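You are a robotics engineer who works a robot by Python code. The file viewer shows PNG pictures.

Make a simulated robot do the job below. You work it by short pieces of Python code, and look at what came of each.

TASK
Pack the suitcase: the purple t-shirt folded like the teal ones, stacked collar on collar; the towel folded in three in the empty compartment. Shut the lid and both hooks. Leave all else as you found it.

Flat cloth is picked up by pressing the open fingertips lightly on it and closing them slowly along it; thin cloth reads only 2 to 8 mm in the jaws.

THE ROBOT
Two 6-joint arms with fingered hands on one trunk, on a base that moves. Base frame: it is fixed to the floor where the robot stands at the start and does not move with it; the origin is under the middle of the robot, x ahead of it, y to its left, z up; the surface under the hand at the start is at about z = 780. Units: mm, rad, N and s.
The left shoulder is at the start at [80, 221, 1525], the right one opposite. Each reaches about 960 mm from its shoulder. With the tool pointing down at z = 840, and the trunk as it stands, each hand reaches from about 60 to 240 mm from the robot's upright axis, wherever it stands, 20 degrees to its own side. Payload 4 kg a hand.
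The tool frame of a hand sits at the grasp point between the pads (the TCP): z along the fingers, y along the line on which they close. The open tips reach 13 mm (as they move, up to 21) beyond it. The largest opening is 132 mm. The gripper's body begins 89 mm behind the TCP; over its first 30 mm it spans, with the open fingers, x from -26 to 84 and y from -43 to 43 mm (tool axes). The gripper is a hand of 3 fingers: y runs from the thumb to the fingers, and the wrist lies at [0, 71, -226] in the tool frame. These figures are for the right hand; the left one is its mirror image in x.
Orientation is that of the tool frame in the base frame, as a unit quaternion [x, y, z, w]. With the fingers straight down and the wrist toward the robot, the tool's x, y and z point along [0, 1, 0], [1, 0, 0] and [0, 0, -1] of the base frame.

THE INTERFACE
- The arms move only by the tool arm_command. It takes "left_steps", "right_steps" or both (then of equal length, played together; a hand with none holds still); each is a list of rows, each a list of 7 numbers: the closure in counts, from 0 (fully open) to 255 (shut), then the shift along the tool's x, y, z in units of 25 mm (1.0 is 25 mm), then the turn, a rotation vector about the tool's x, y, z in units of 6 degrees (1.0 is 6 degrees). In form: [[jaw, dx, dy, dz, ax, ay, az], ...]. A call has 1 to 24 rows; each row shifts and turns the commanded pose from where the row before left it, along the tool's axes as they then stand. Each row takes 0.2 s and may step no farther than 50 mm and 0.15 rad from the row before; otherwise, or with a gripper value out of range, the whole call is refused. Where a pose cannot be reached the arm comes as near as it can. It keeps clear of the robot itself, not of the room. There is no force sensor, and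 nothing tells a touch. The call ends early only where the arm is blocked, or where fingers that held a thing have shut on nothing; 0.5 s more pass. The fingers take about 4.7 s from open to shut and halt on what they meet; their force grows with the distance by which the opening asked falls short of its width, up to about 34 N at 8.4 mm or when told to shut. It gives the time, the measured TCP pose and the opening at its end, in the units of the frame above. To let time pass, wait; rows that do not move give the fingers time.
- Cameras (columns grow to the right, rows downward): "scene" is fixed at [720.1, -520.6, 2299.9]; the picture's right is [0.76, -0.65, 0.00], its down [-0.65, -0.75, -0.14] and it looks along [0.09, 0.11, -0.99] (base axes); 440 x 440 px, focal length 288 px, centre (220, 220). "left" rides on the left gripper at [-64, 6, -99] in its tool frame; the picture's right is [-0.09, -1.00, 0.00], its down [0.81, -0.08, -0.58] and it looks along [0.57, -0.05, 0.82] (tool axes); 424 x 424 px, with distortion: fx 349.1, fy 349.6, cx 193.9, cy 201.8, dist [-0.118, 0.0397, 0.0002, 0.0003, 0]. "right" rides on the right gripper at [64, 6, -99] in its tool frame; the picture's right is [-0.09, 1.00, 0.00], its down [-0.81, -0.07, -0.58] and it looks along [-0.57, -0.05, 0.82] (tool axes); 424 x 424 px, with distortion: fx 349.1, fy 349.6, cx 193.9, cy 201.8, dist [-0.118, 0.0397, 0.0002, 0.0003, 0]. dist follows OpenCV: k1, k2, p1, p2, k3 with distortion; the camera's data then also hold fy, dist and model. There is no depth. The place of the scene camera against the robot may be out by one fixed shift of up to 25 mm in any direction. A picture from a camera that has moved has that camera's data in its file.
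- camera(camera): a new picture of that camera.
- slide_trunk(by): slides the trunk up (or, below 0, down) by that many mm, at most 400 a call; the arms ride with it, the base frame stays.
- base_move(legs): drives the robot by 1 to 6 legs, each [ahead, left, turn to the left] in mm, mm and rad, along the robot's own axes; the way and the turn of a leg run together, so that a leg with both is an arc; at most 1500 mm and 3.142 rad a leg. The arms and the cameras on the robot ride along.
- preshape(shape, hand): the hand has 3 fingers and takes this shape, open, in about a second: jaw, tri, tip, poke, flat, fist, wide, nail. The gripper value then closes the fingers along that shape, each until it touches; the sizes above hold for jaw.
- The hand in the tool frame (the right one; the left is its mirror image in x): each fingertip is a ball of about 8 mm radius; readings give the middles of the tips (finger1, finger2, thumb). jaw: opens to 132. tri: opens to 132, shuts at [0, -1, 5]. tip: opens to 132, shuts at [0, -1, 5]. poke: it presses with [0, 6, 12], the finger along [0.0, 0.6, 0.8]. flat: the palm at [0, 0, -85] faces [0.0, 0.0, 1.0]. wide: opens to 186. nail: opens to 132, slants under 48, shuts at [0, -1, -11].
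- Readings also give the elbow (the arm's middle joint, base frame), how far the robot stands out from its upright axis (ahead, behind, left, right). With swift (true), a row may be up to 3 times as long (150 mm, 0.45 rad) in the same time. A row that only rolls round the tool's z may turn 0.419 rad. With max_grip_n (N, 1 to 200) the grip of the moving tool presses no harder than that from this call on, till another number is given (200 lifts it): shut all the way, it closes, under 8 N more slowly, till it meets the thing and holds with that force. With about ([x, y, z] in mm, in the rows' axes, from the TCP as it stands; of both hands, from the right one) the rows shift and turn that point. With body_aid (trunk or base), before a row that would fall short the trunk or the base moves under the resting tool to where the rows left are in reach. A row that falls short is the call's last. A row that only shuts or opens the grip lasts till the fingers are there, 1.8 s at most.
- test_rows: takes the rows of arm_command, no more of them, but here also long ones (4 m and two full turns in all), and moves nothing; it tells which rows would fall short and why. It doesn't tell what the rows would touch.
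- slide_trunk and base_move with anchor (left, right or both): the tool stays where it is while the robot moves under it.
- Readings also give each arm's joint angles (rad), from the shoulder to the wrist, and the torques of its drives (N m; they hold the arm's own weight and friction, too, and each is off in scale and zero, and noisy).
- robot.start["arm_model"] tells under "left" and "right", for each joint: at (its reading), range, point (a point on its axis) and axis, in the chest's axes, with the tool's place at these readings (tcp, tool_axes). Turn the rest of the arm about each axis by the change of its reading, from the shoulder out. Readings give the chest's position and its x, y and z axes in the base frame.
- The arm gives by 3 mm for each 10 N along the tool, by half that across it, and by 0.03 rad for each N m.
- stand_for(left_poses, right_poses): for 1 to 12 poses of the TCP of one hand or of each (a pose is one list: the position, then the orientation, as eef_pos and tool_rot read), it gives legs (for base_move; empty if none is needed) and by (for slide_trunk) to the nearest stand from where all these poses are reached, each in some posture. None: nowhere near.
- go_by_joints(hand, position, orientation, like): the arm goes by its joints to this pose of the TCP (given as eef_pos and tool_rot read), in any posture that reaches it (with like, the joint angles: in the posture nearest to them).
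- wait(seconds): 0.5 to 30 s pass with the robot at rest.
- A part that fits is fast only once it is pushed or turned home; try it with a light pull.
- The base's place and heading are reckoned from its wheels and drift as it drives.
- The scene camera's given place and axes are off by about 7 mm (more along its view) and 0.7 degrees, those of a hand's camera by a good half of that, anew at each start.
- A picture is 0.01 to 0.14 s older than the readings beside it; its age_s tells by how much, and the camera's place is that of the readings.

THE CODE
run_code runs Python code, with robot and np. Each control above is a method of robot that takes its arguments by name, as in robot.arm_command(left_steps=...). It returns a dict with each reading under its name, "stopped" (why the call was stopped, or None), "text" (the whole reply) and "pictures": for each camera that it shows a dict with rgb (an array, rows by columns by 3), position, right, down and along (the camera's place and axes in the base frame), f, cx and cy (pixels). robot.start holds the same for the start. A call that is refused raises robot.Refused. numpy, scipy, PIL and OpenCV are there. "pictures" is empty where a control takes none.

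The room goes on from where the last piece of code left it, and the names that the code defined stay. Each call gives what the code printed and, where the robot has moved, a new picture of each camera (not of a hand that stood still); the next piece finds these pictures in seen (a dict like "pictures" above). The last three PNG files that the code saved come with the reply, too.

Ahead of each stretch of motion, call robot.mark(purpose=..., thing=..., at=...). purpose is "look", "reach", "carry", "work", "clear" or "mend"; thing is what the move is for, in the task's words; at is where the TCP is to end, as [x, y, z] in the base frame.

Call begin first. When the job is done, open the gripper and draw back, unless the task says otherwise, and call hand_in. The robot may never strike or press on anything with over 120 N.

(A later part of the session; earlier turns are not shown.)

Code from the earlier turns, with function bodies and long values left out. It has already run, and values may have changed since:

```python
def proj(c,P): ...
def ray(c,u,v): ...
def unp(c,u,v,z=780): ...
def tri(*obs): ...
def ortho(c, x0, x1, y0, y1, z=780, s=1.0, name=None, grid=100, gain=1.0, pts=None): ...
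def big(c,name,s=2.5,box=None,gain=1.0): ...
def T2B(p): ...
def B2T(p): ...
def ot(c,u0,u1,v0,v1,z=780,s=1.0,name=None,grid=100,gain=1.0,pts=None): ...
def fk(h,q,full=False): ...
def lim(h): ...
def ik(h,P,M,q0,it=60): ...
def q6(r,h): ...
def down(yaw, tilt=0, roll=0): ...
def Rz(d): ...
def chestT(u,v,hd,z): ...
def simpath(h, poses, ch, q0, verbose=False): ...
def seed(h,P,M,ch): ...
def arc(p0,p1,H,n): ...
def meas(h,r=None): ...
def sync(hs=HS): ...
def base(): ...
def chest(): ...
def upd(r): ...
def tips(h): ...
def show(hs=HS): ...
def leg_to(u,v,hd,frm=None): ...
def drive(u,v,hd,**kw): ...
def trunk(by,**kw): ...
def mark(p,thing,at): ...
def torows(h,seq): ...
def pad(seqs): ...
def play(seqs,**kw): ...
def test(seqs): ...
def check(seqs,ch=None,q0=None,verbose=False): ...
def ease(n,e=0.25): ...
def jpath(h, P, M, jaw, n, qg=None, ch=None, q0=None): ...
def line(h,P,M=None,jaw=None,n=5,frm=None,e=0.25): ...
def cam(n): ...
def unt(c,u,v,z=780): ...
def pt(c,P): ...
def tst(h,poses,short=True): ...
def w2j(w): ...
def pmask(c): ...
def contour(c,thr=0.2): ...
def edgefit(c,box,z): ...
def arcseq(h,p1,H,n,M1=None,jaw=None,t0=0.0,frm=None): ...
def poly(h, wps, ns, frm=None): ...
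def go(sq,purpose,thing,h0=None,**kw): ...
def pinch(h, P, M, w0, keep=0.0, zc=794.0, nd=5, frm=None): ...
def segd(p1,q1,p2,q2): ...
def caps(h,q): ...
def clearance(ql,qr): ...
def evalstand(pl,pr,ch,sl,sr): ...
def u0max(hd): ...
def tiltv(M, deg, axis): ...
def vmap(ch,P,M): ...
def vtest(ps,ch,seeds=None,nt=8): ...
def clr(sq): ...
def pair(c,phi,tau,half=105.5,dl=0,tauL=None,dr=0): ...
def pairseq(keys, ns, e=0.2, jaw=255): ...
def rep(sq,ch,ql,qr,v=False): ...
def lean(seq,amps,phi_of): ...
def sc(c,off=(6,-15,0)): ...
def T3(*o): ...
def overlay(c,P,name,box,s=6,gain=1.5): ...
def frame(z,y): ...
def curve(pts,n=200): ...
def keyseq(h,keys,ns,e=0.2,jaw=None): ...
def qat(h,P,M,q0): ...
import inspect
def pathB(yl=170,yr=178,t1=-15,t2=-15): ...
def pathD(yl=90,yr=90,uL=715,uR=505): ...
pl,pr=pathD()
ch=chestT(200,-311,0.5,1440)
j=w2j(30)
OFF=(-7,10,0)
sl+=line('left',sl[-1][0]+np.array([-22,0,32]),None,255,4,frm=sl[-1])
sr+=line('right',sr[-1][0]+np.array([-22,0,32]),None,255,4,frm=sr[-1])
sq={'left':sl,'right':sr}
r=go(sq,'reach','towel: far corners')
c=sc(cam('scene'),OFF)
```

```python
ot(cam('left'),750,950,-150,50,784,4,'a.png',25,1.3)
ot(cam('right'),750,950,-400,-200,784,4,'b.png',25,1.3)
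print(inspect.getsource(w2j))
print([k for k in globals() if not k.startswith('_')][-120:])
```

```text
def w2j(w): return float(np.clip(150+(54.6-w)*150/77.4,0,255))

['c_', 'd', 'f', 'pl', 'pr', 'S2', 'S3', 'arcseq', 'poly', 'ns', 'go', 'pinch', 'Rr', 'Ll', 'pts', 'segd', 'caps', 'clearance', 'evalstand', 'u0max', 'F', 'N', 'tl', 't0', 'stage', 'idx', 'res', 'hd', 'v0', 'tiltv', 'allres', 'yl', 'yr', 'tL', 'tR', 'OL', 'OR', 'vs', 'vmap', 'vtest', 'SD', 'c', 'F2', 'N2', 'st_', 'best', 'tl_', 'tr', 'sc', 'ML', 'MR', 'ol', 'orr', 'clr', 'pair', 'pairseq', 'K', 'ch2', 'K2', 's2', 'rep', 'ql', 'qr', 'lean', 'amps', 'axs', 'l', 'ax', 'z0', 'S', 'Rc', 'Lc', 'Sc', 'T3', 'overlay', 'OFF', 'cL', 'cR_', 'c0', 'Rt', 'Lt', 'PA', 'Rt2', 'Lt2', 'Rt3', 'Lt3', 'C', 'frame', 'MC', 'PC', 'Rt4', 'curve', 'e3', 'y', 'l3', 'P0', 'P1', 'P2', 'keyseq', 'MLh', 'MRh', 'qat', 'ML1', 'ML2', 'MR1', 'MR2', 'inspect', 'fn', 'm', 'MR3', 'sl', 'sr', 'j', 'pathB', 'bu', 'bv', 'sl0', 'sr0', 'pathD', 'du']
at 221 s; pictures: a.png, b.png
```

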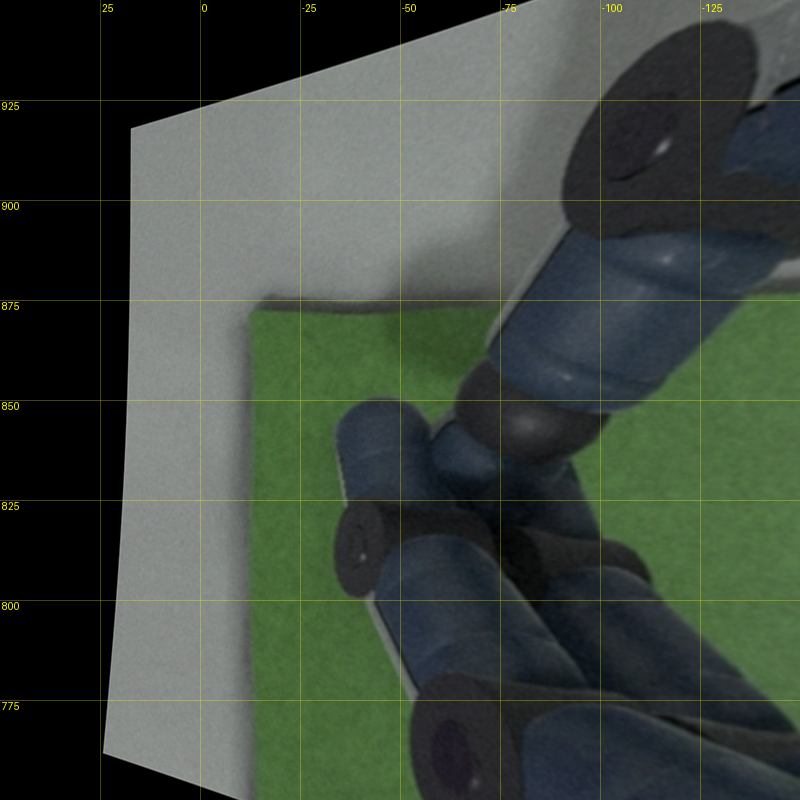

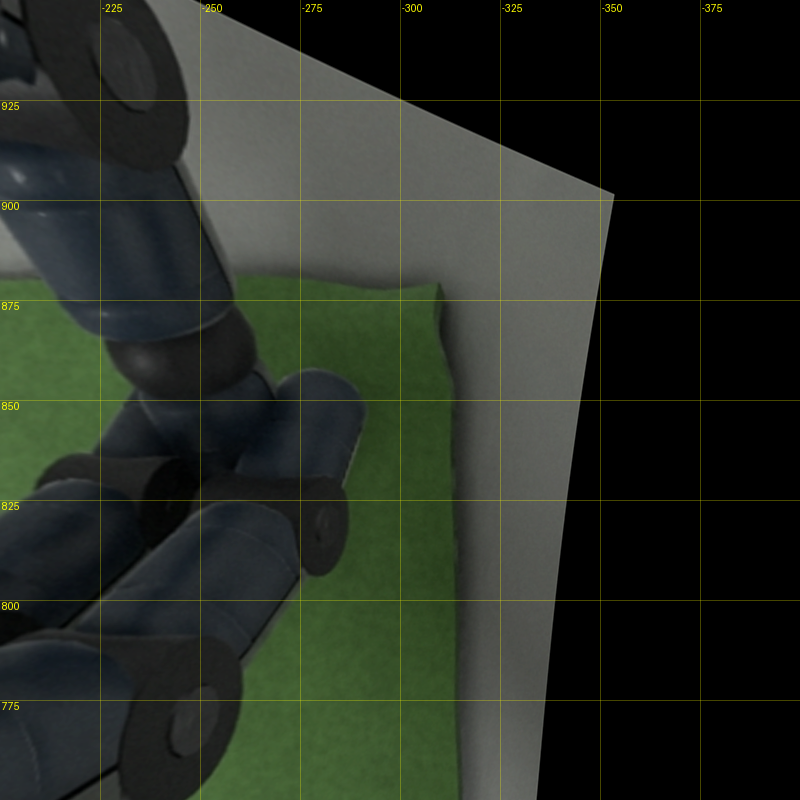

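```python
def pinch2(h,P,M,w0,keep=0.0,zc=792.0,dz=1.5,nd=5,frm=None):
    P=np.array([P[0],P[1],zc],float)
    s=line(h,P,M,w2j(w0),nd,frm=frm);s+=[s[-1]]
    n=int(np.ceil(w0/4.5))
    s+=line(h,P-M[:,1]*keep*w0/2*0.9-np.array([0,0,dz]),None,255,n,frm=s[-1],e=0);s+=[s[-1]]*2
    return s
sq={}
for h,P,y in [('left',(853,-38),172),('right',(860,-285),178)]:
    s=line(h,(P[0],P[1],812),None,w2j(40),6)+[]
    s+=[s[-1]]*2
    s+=pinch2(h,P,down(y),40,keep=-0.4,zc=792,nd=3,frm=s[-1])
    sq[h]=s
check(sq)
r=go(sq,'mend','towel: far corners')
big(cam('left'),'l.png',2,None,1.3); big(cam('right'),'r.png',2,None,1.3)
```

```text
left n 23 err 0.2 margin 0.22 elbow z 1094 maxdq 0.03 step 8 mm 0.000 rad qend [ 0.12  0.37  1.06  0.25 -0.76  2.75]
right n 23 err 0.2 margin 0.55 elbow z 1131 maxdq 0.06 step 8 mm 0.000 rad qend [-0.46  0.61  0.65 -0.5  -0.69 -2.35]
t 228.2 base [ 200.88 -312.44    0.36] chest z 1440.5
left P [847.25 -37.15 793.3 ] cmd-P [-1.38  0.15 -2.8 ] z [-0. -0. -1.] yaw 171.9 w 11.0 jaw 255
   tips [[-12.5, 6.7, 2.1], [11.5, 6.4, 1.9], [0.1, -5.8, -0.2]] q [ 0.12  0.36  1.08  0.25 -0.77  2.75] tq [ 0.91 14.65  6.42 -0.04  0.27 -0.16]
right P [ 855.67 -283.94  793.8 ] cmd-P [-2.86 -0.81 -3.3 ] z [ 0. -0. -1.] yaw 177.8 w 14.3 jaw 255
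   tips [[11.5, 9.6, 2.5], [-12.2, 10.2, 1.9], [0.7, -9.2, -0.3]] q [-0.46  0.6   0.68 -0.5  -0.71 -2.35] tq [-0.03 12.85  4.4  -0.01 -0.01 -0.15]
at 228 s; pictures: scene, right, left, l.png, r.png
```

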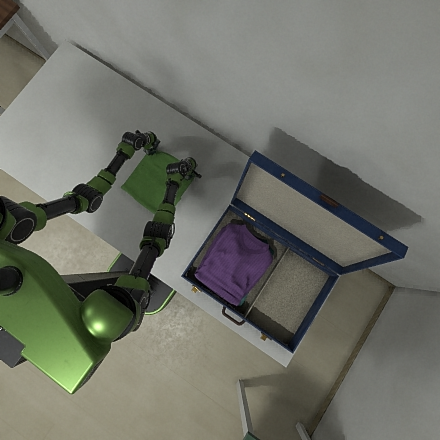

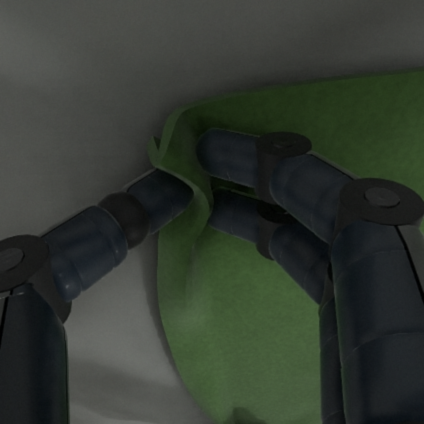

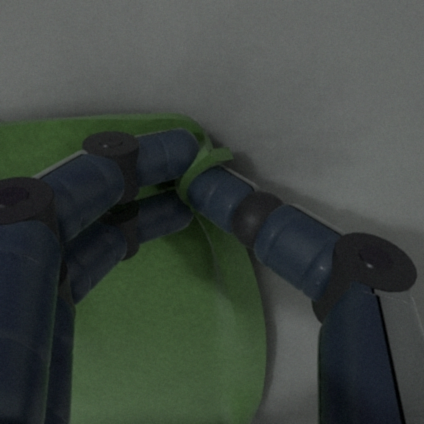

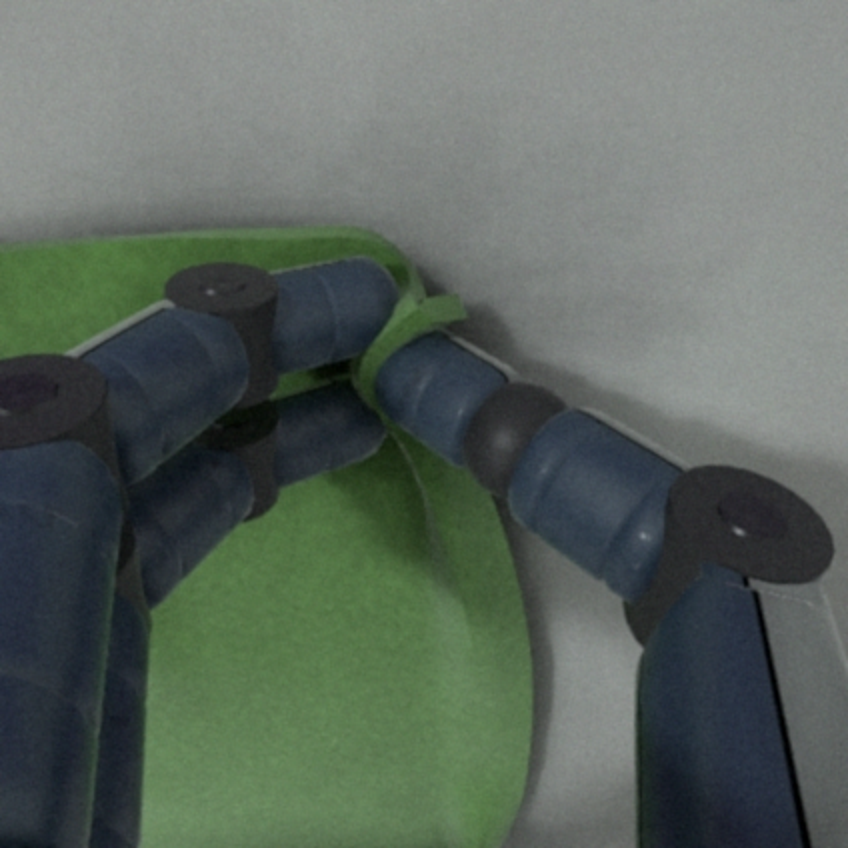

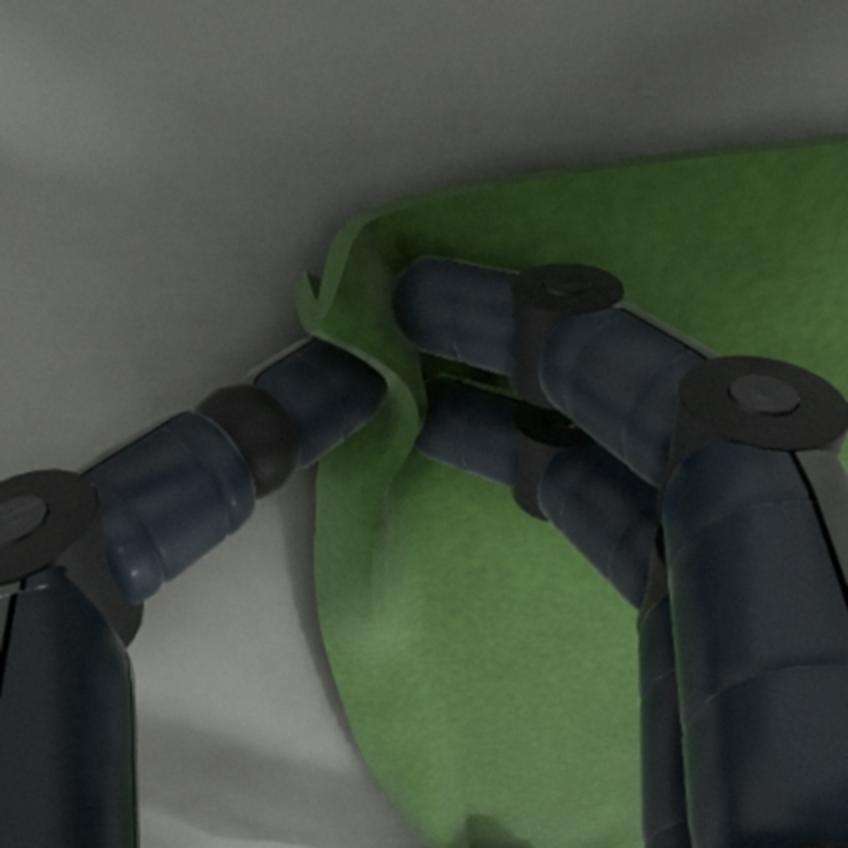

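```python
f=lambda y,t: tiltv(down(y),t,(0,1,0))
sq={'left':poly('left',[((838,-37,815),None,255),((735,-37,912),f(172,-10),255)],[2,9]),
    'right':poly('right',[((845,-285,815),None,255),((735,-285,905),f(178,-10),255)],[2,9])}
check(sq)
r=go(sq,'work','towel: second fold')
c=sc(cam('scene'),OFF)
ot(c,500,1000,-450,100,788,1.8,'o1.png',50)
big(cam('left'),'l.png',2,None,1.3); big(cam('right'),'r.png',2,None,1.3)
```

```text
left n 11 err 0.2 margin 0.22 elbow z 1064 maxdq 0.11 step 19 mm 0.023 rad qend [ 0.18 -0.06  1.9   0.27 -1.02  2.77]
right n 11 err 0.1 margin 0.56 elbow z 1074 maxdq 0.13 step 19 mm 0.023 rad qend [-0.62  0.13  1.67 -0.55 -1.11 -2.41]
t 231.8 base [ 200.78 -312.41    0.36] chest z 1440.5
left P [735.53 -35.68 911.7 ] cmd-P [-0.53 -1.32  0.3 ] z [ 0.17 -0.   -0.98] yaw 171.9 w 10.8 jaw 255
   tips [[-12.3, 5.2, 2.2], [11.5, 6.4, 1.9], [0.1, -5.8, -0.2]] q [ 0.18 -0.06  1.92  0.27 -1.02  2.77] tq [ 0.53 10.43  9.18  0.09  0.79 -0.1 ]
right P [ 735.16 -285.5   904.1 ] cmd-P [-0.16  0.5   0.9 ] z [ 0.17 -0.   -0.98] yaw 177.9 w 13.1 jaw 255
   tips [[12.2, 8.8, 3.6], [-12.1, 10.5, 2.8], [-0.3, -9.1, 1.0]] q [-0.62  0.12  1.68 -0.55 -1.11 -2.4 ] tq [-0.03 11.1   7.98 -0.43  0.6  -0.15]
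at 232 s; pictures: scene, right, left, o1.png, l.png, r.png
```

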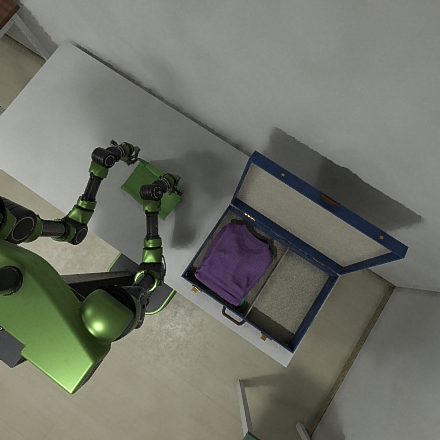

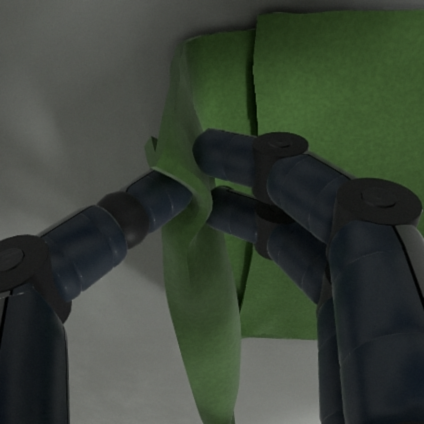

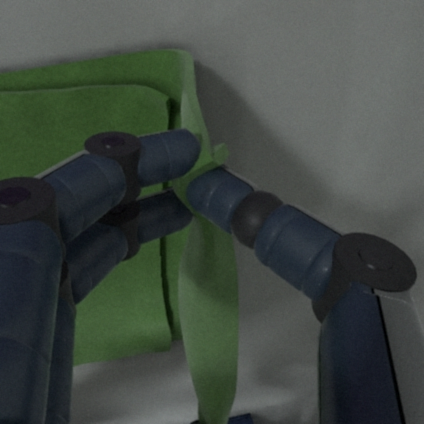

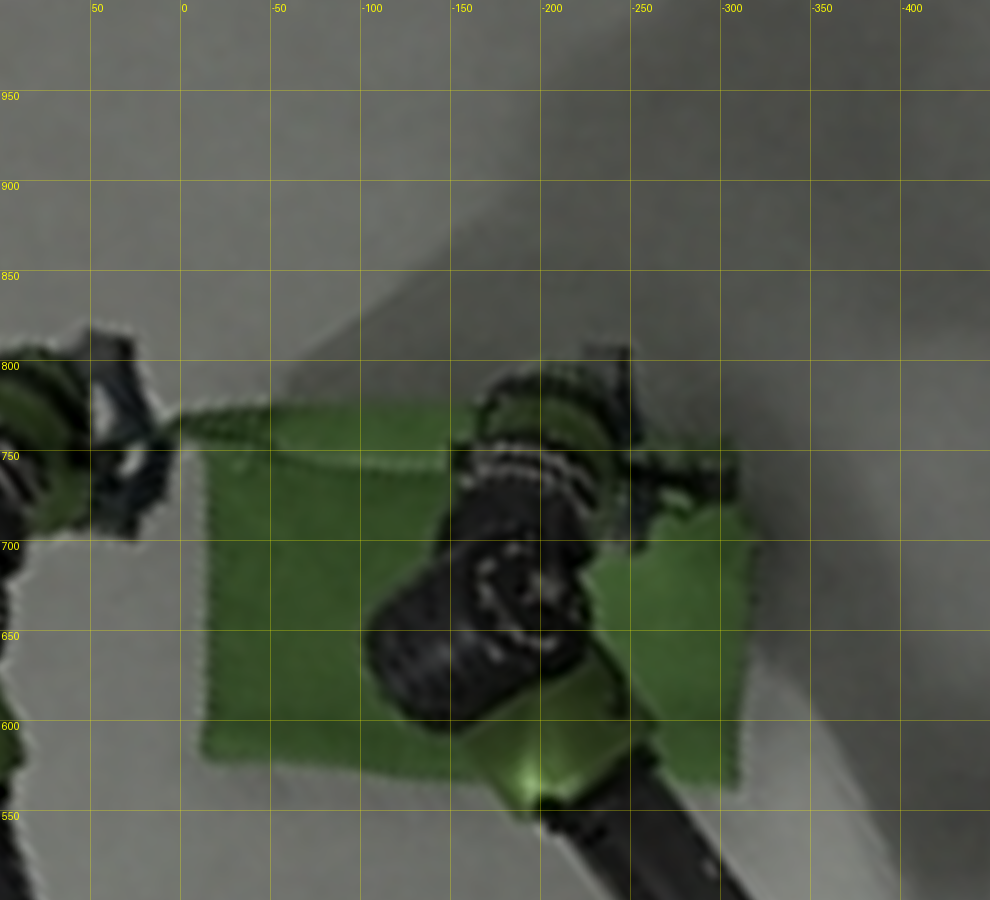

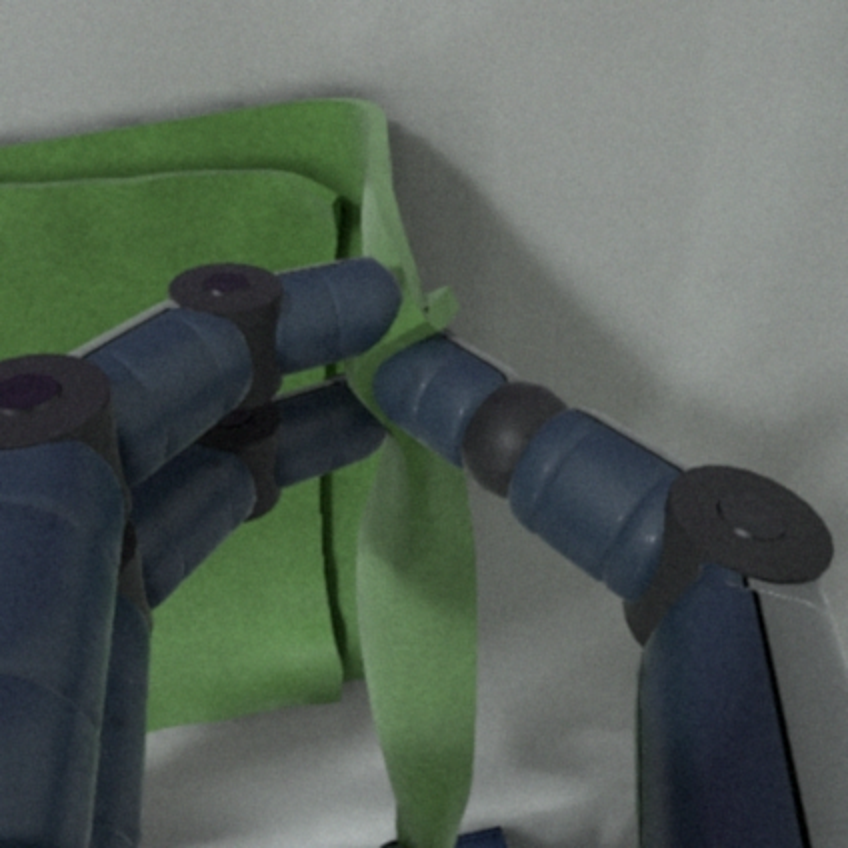

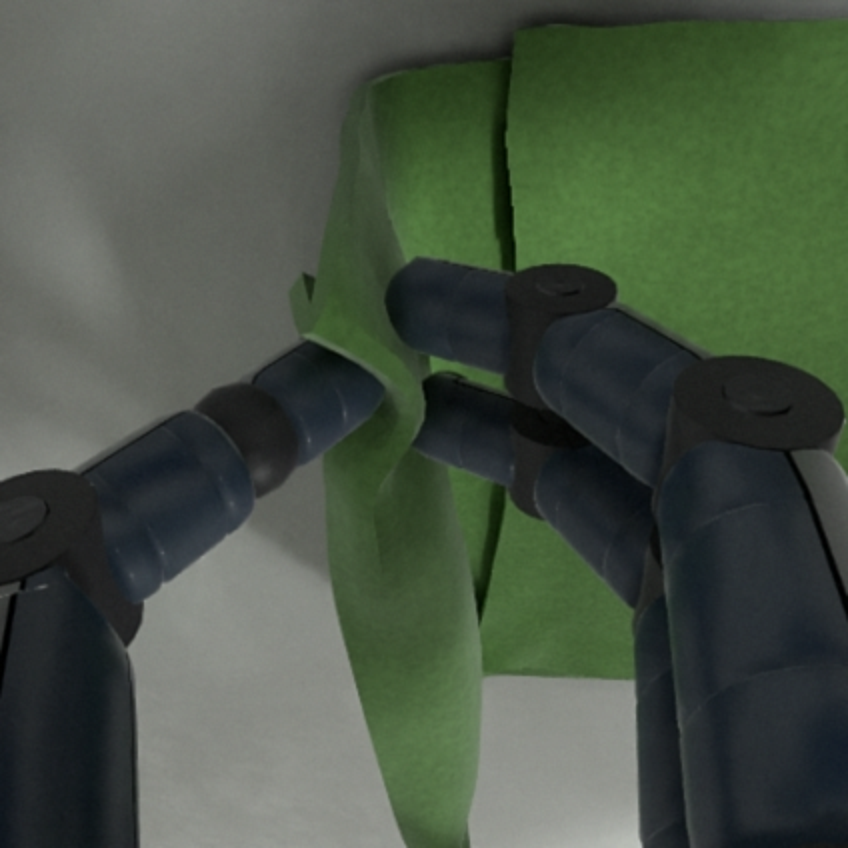

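```python
sq={'left':line('left',(645,-38,842),f(172,-20),255,9),
    'right':line('right',(640,-287,840),f(178,-20),255,9)}
check(sq)
r=go(sq,'work','towel: second fold')
c=sc(cam('scene'),OFF)
ot(c,500,850,-400,50,790,2.4,'o1.png',50)
ot(cam('left'),525,800,-150,50,792,3.5,'a.png',25,1.3)
ot(cam('right'),525,800,-400,-200,792,3.5,'b.png',25,1.3)
```

```text
left n 9 err 0.1 margin 0.24 elbow z 1064 maxdq 0.07 step 16 mm 0.024 rad qend [ 0.27 -0.39  1.92  0.59 -0.61  2.38]
right n 9 err 0.1 margin 0.61 elbow z 1064 maxdq 0.07 step 16 mm 0.024 rad qend [-0.85 -0.13  1.71 -0.92 -0.99 -1.96]
t 234.1 base [ 200.78 -312.41    0.36] chest z 1440.5
left P [645.34 -37.3  842.3 ] cmd-P [-0.34 -0.7  -0.3 ] z [ 0.34 -0.   -0.94] yaw 171.5 w 10.7 jaw 255
   tips [[-12.3, 5.2, 2.2], [11.5, 6.4, 1.9], [0.1, -5.8, -0.2]] q [ 0.27 -0.39  1.93  0.59 -0.61  2.39] tq [ 0.66  1.75  8.88  0.24  0.86 -0.09]
right P [ 639.49 -288.23  839.2 ] cmd-P [0.51 1.23 0.8 ] z [ 0.34  0.   -0.94] yaw 177.7 w 13.0 jaw 255
   tips [[12.6, 8.0, 1.6], [-12.2, 9.0, 2.3], [-0.3, -9.1, 1.0]] q [-0.85 -0.14  1.72 -0.92 -0.99 -1.96] tq [-0.67  5.91  7.6  -0.68  0.51 -0.21]
at 234 s; pictures: scene, right, left, o1.png, a.png, b.png
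```

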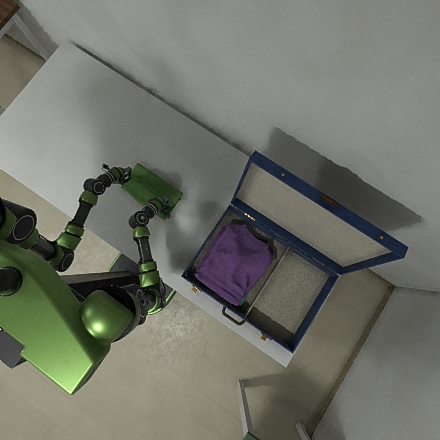

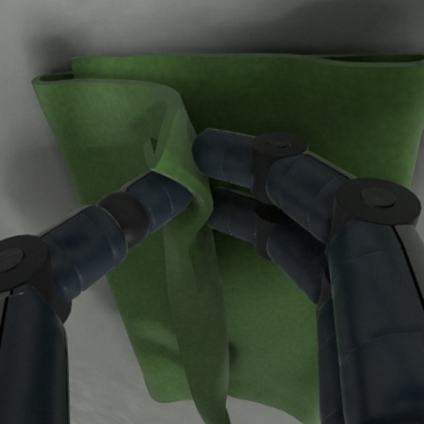

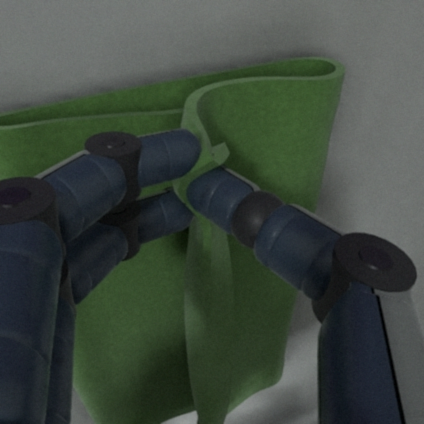

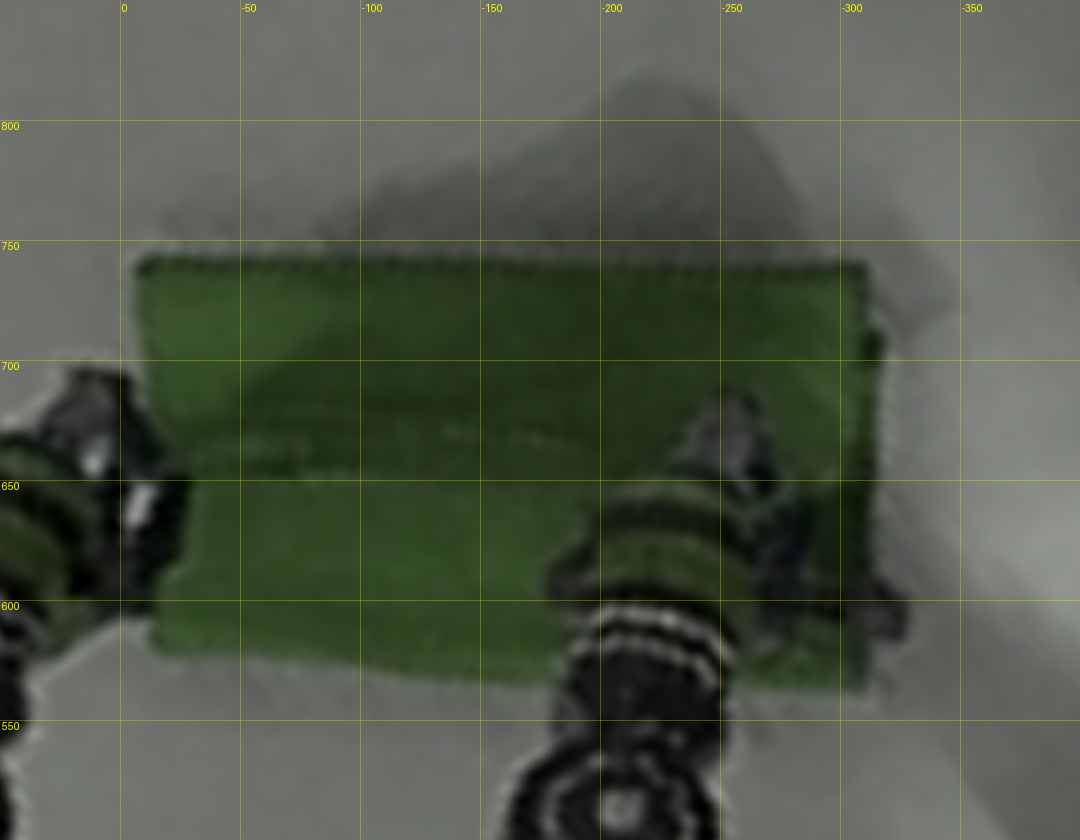

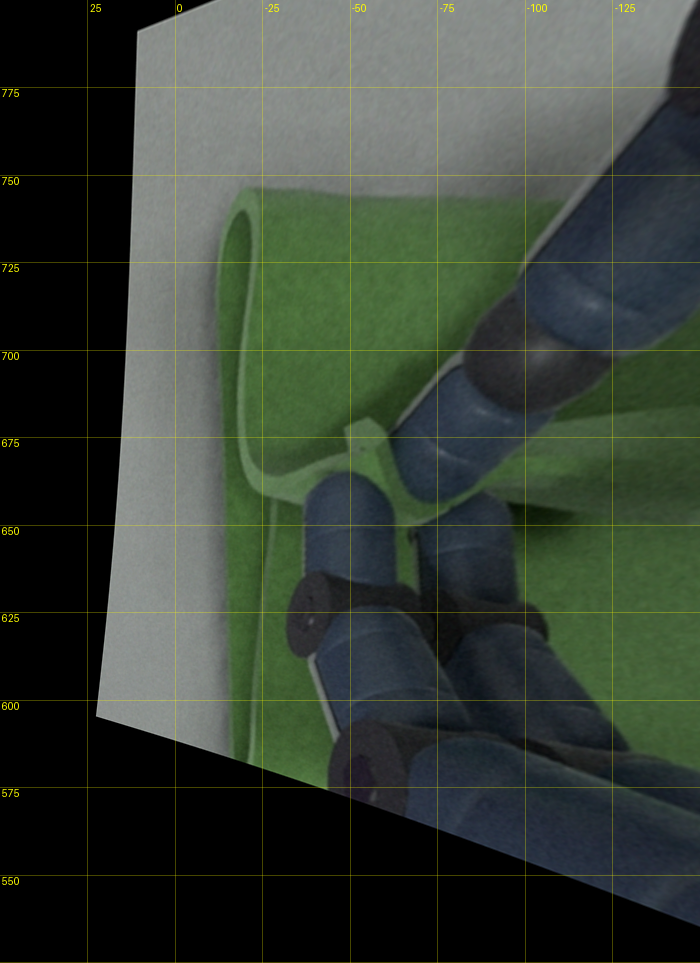

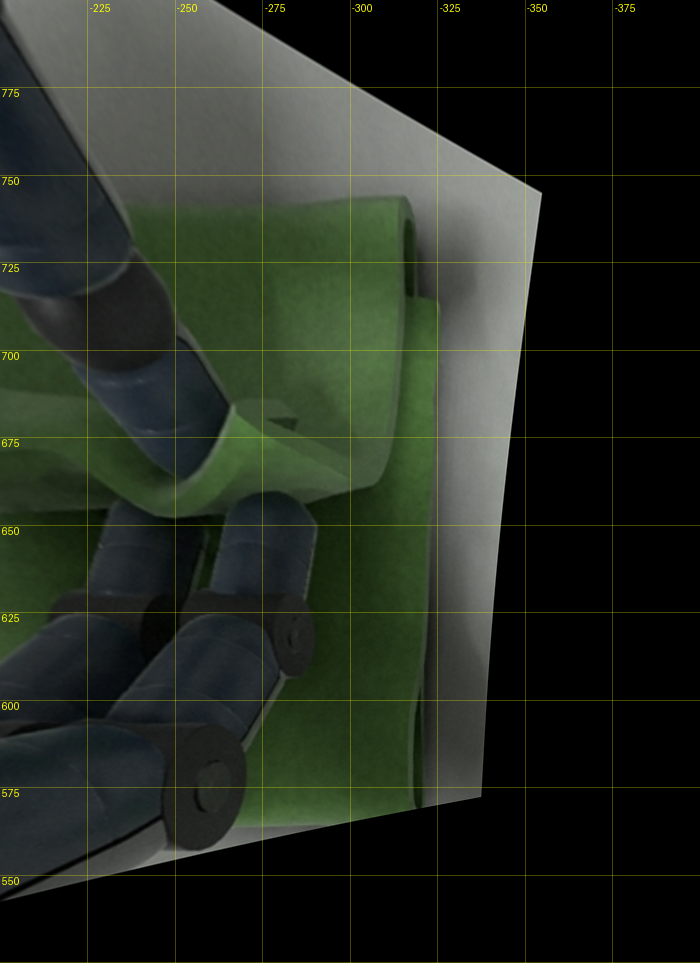

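```python
j=w2j(48)
sl=line('left',(616,-38,817),f(172,-3),255,6); sr=line('right',(605,-289,817),f(178,-3),255,6)
sl+=line('left',(606,-38,819),None,j,6,frm=sl[-1],e=0); sr+=line('right',(595,-289,819),None,j,6,frm=sr[-1],e=0)
sl+=[sl[-1]]; sr+=[sr[-1]]
sl+=line('left',(596,-55,848),down(172),j,4,frm=sl[-1]); sr+=line('right',(584,-270,848),down(178),j,4,frm=sr[-1])
sq={'left':sl,'right':sr}
check(sq)
r=go(sq,'work','towel: second fold')
c=sc(cam('scene'),OFF)
ot(c,500,850,-400,50,790,2.4,'o1.png',50)
ot(cam('left'),500,750,-175,25,794,3.5,'a.png',25,1.3)
ot(cam('right'),500,750,-375,-175,794,3.5,'b.png',25,1.3)
```

```text
left n 17 err 0.1 margin 0.24 elbow z 1072 maxdq 0.07 step 11 mm 0.060 rad qend [ 0.18 -0.34  2.02  0.24 -1.02  2.76]
right n 17 err 0.2 margin 0.74 elbow z 1064 maxdq 0.07 step 11 mm 0.060 rad qend [-0.84 -0.07  1.78 -0.55 -1.27 -2.21]
t 237.9 base [ 200.78 -312.41    0.36] chest z 1440.5
left P [596.23 -53.64 847.9 ] cmd-P [-0.23 -1.36  0.1 ] z [-0. -0. -1.] yaw 172.0 w 46.7 jaw 163
   tips [[-12.2, 32.1, 5.0], [12.3, 31.6, 5.9], [-0.2, -33.4, 3.9]] q [ 0.18 -0.35  2.03  0.24 -1.02  2.76] tq [ 0.62  3.38  9.24  0.15  0.47 -0.05]
right P [ 583.89 -271.26  846.2 ] cmd-P [0.11 1.26 1.8 ] z [ 0.  0. -1.] yaw 177.9 w 46.7 jaw 163
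   tips [[11.8, 32.2, 5.0], [-12.5, 31.2, 5.6], [0.6, -33.3, 4.1]] q [-0.84 -0.08  1.79 -0.55 -1.26 -2.21] tq [-0.44  7.54  7.73 -0.25  0.41 -0.12]
at 238 s; pictures: scene, right, left, o1.png, a.png, b.png
```

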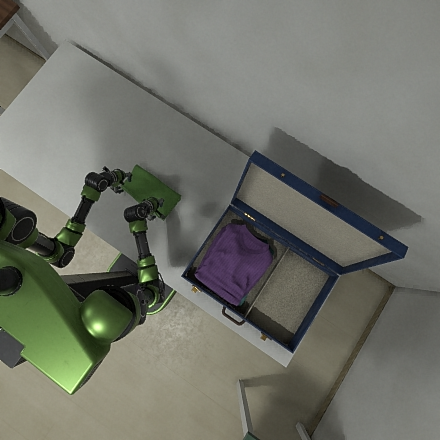

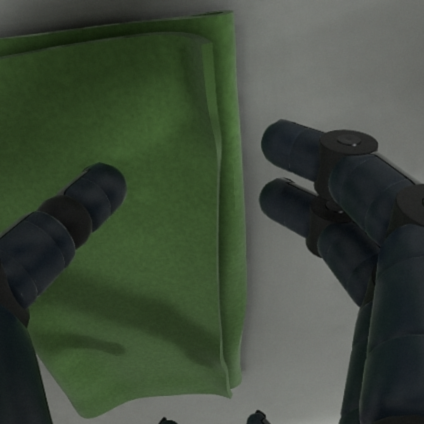

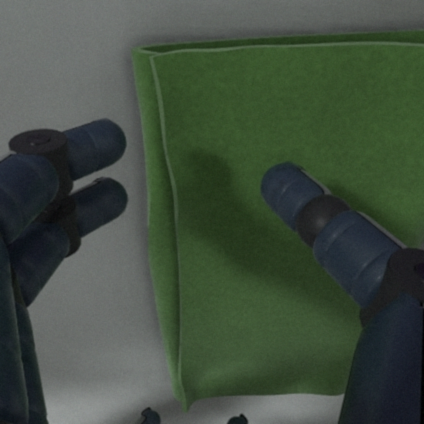

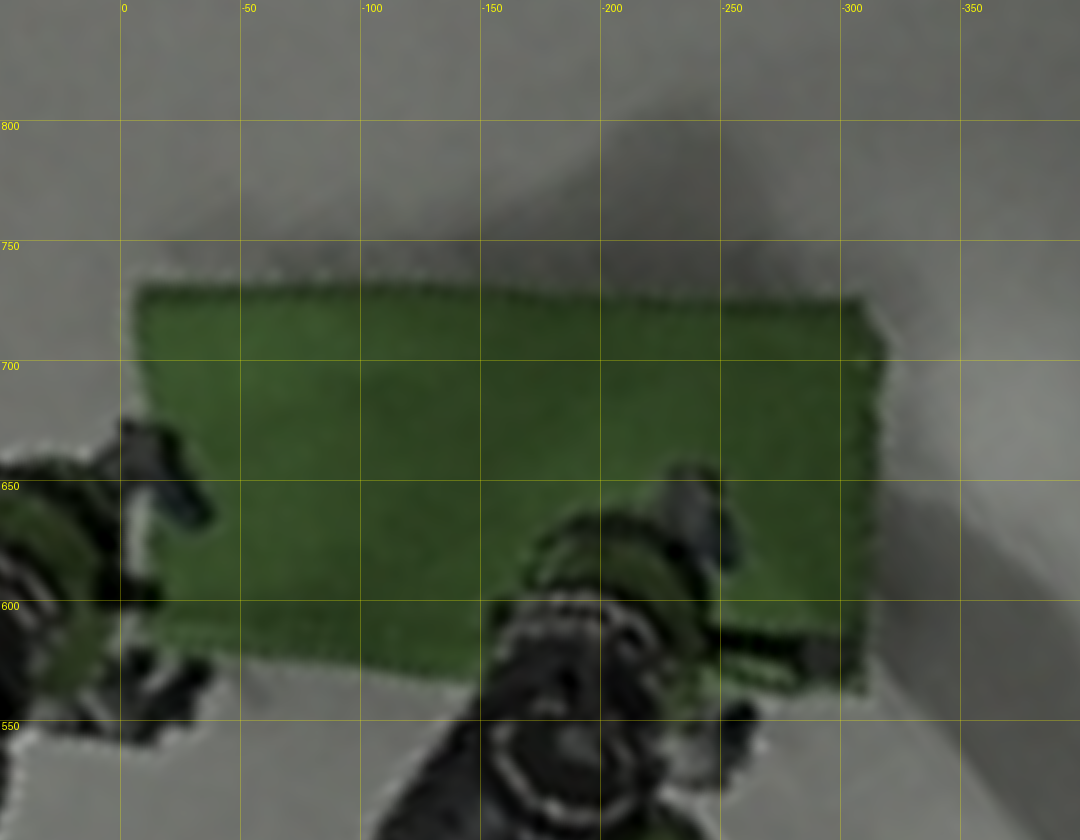

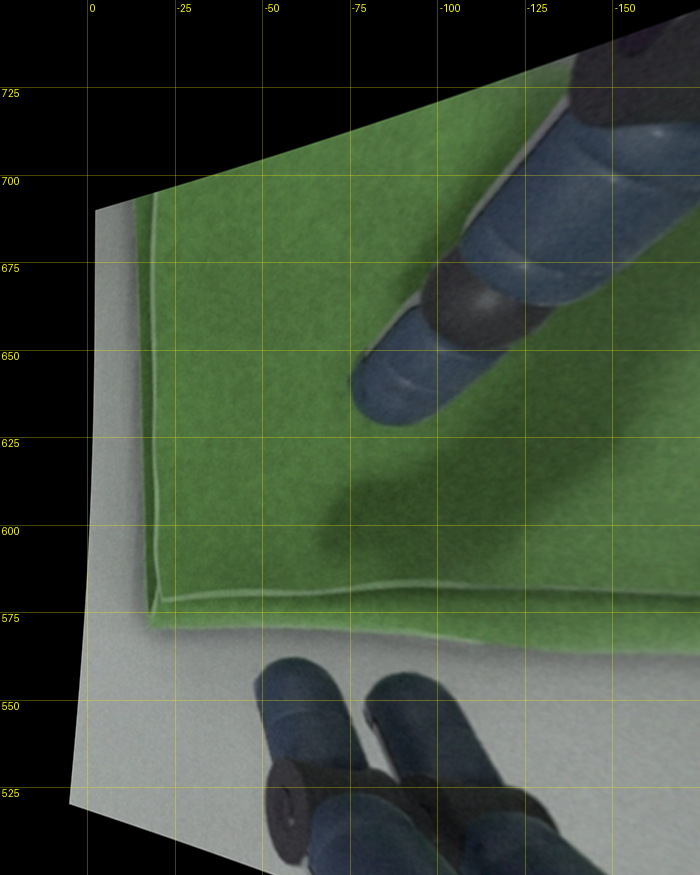

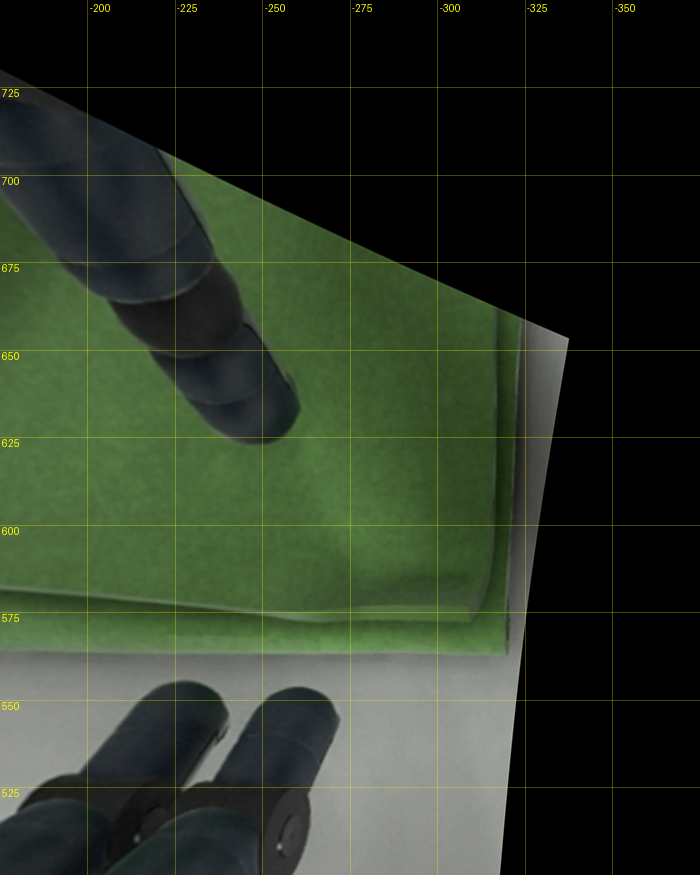

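```python
def pinch3(h,P,M,w0,du,z0,z1,nd=5):
    P0=np.array([P[0],P[1],z0],float)
    s=line(h,P0,M,w2j(w0),nd);s+=[s[-1]]
    s+=line(h,np.array([P[0]+du,P[1],z1]),None,255,8,frm=s[-1],e=0);s+=[s[-1]]*2
    return s
sq={'left':pinch3('left',(585,-61),f(172,-8),38,8,797,796,6),'right':pinch3('right',(578,-271),f(178,-8),38,8,797,796,6)}
check(sq);test(sq)
```

```text
left n 17 err 0.2 margin 0.25 elbow z 1076 maxdq 0.07 step 11 mm 0.028 rad qend [ 0.18 -0.41  1.88  0.36 -0.69  2.62]
right n 17 err 0.1 margin 0.76 elbow z 1064 maxdq 0.05 step 10 mm 0.028 rad qend [-0.9  -0.11  1.63 -0.75 -1.08 -1.98]
every row is in reach
left fingertips at the last pose, as now bent (base frame): [[557.0, 103.0, 787.0], [560.0, 80.0, 785.0], [622.0, 99.0, 796.0]]
right fingertips at the last pose, as now bent (base frame): [[609.0, -129.0, 785.0], [605.0, -106.0, 784.0], [669.0, -103.0, 795.0]]
at 238 s; pictures: scene
```

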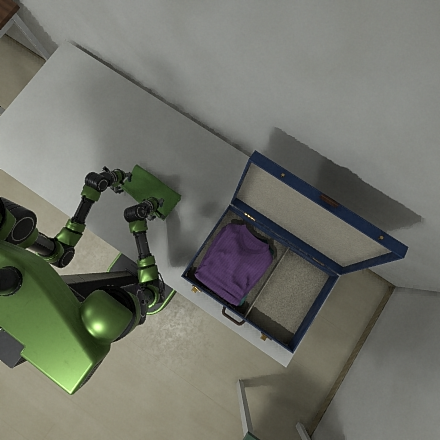

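```python
sq={'left':pinch3('left',(585,-61),f(172,-8),38,8,797.5,796,6),'right':pinch3('right',(578,-271),f(178,-8),38,8,797.5,796,6)}
r=go(sq,'reach','folded towel')
c=sc(cam('scene'),OFF)
ot(c,500,850,-400,50,790,2.0,'o1.png',50)
big(cam('left'),'l.png',2,None,1.3); big(cam('right'),'r.png',2,None,1.3)
```

```text
t 241.6 base [ 200.78 -312.41    0.36] chest z 1440.6
left P [592.07 -61.43 797.8 ] cmd-P [ 0.93  0.43 -1.8 ] z [ 0.14 -0.   -0.99] yaw 171.9 w 17.8 jaw 255
   tips [[-11.6, 8.7, 2.1], [12.3, 9.8, 1.8], [-0.1, -9.5, -1.3]] q [ 0.18 -0.42  1.9   0.37 -0.69  2.62] tq [ 1.06  1.36  7.19 -0.04  0.57 -0.21]
right P [ 584.98 -271.45  797.5 ] cmd-P [ 1.02  0.45 -1.5 ] z [ 0.14 -0.   -0.99] yaw 178.0 w 15.4 jaw 255
   tips [[12.0, 10.0, 2.9], [-11.9, 9.6, 1.9], [-0.3, -7.7, -1.3]] q [-0.91 -0.12  1.65 -0.74 -1.09 -1.98] tq [ 0.72  4.97  5.17 -0.45  0.06 -0.26]
at 242 s; pictures: scene, right, left, o1.png, l.png, r.png
```

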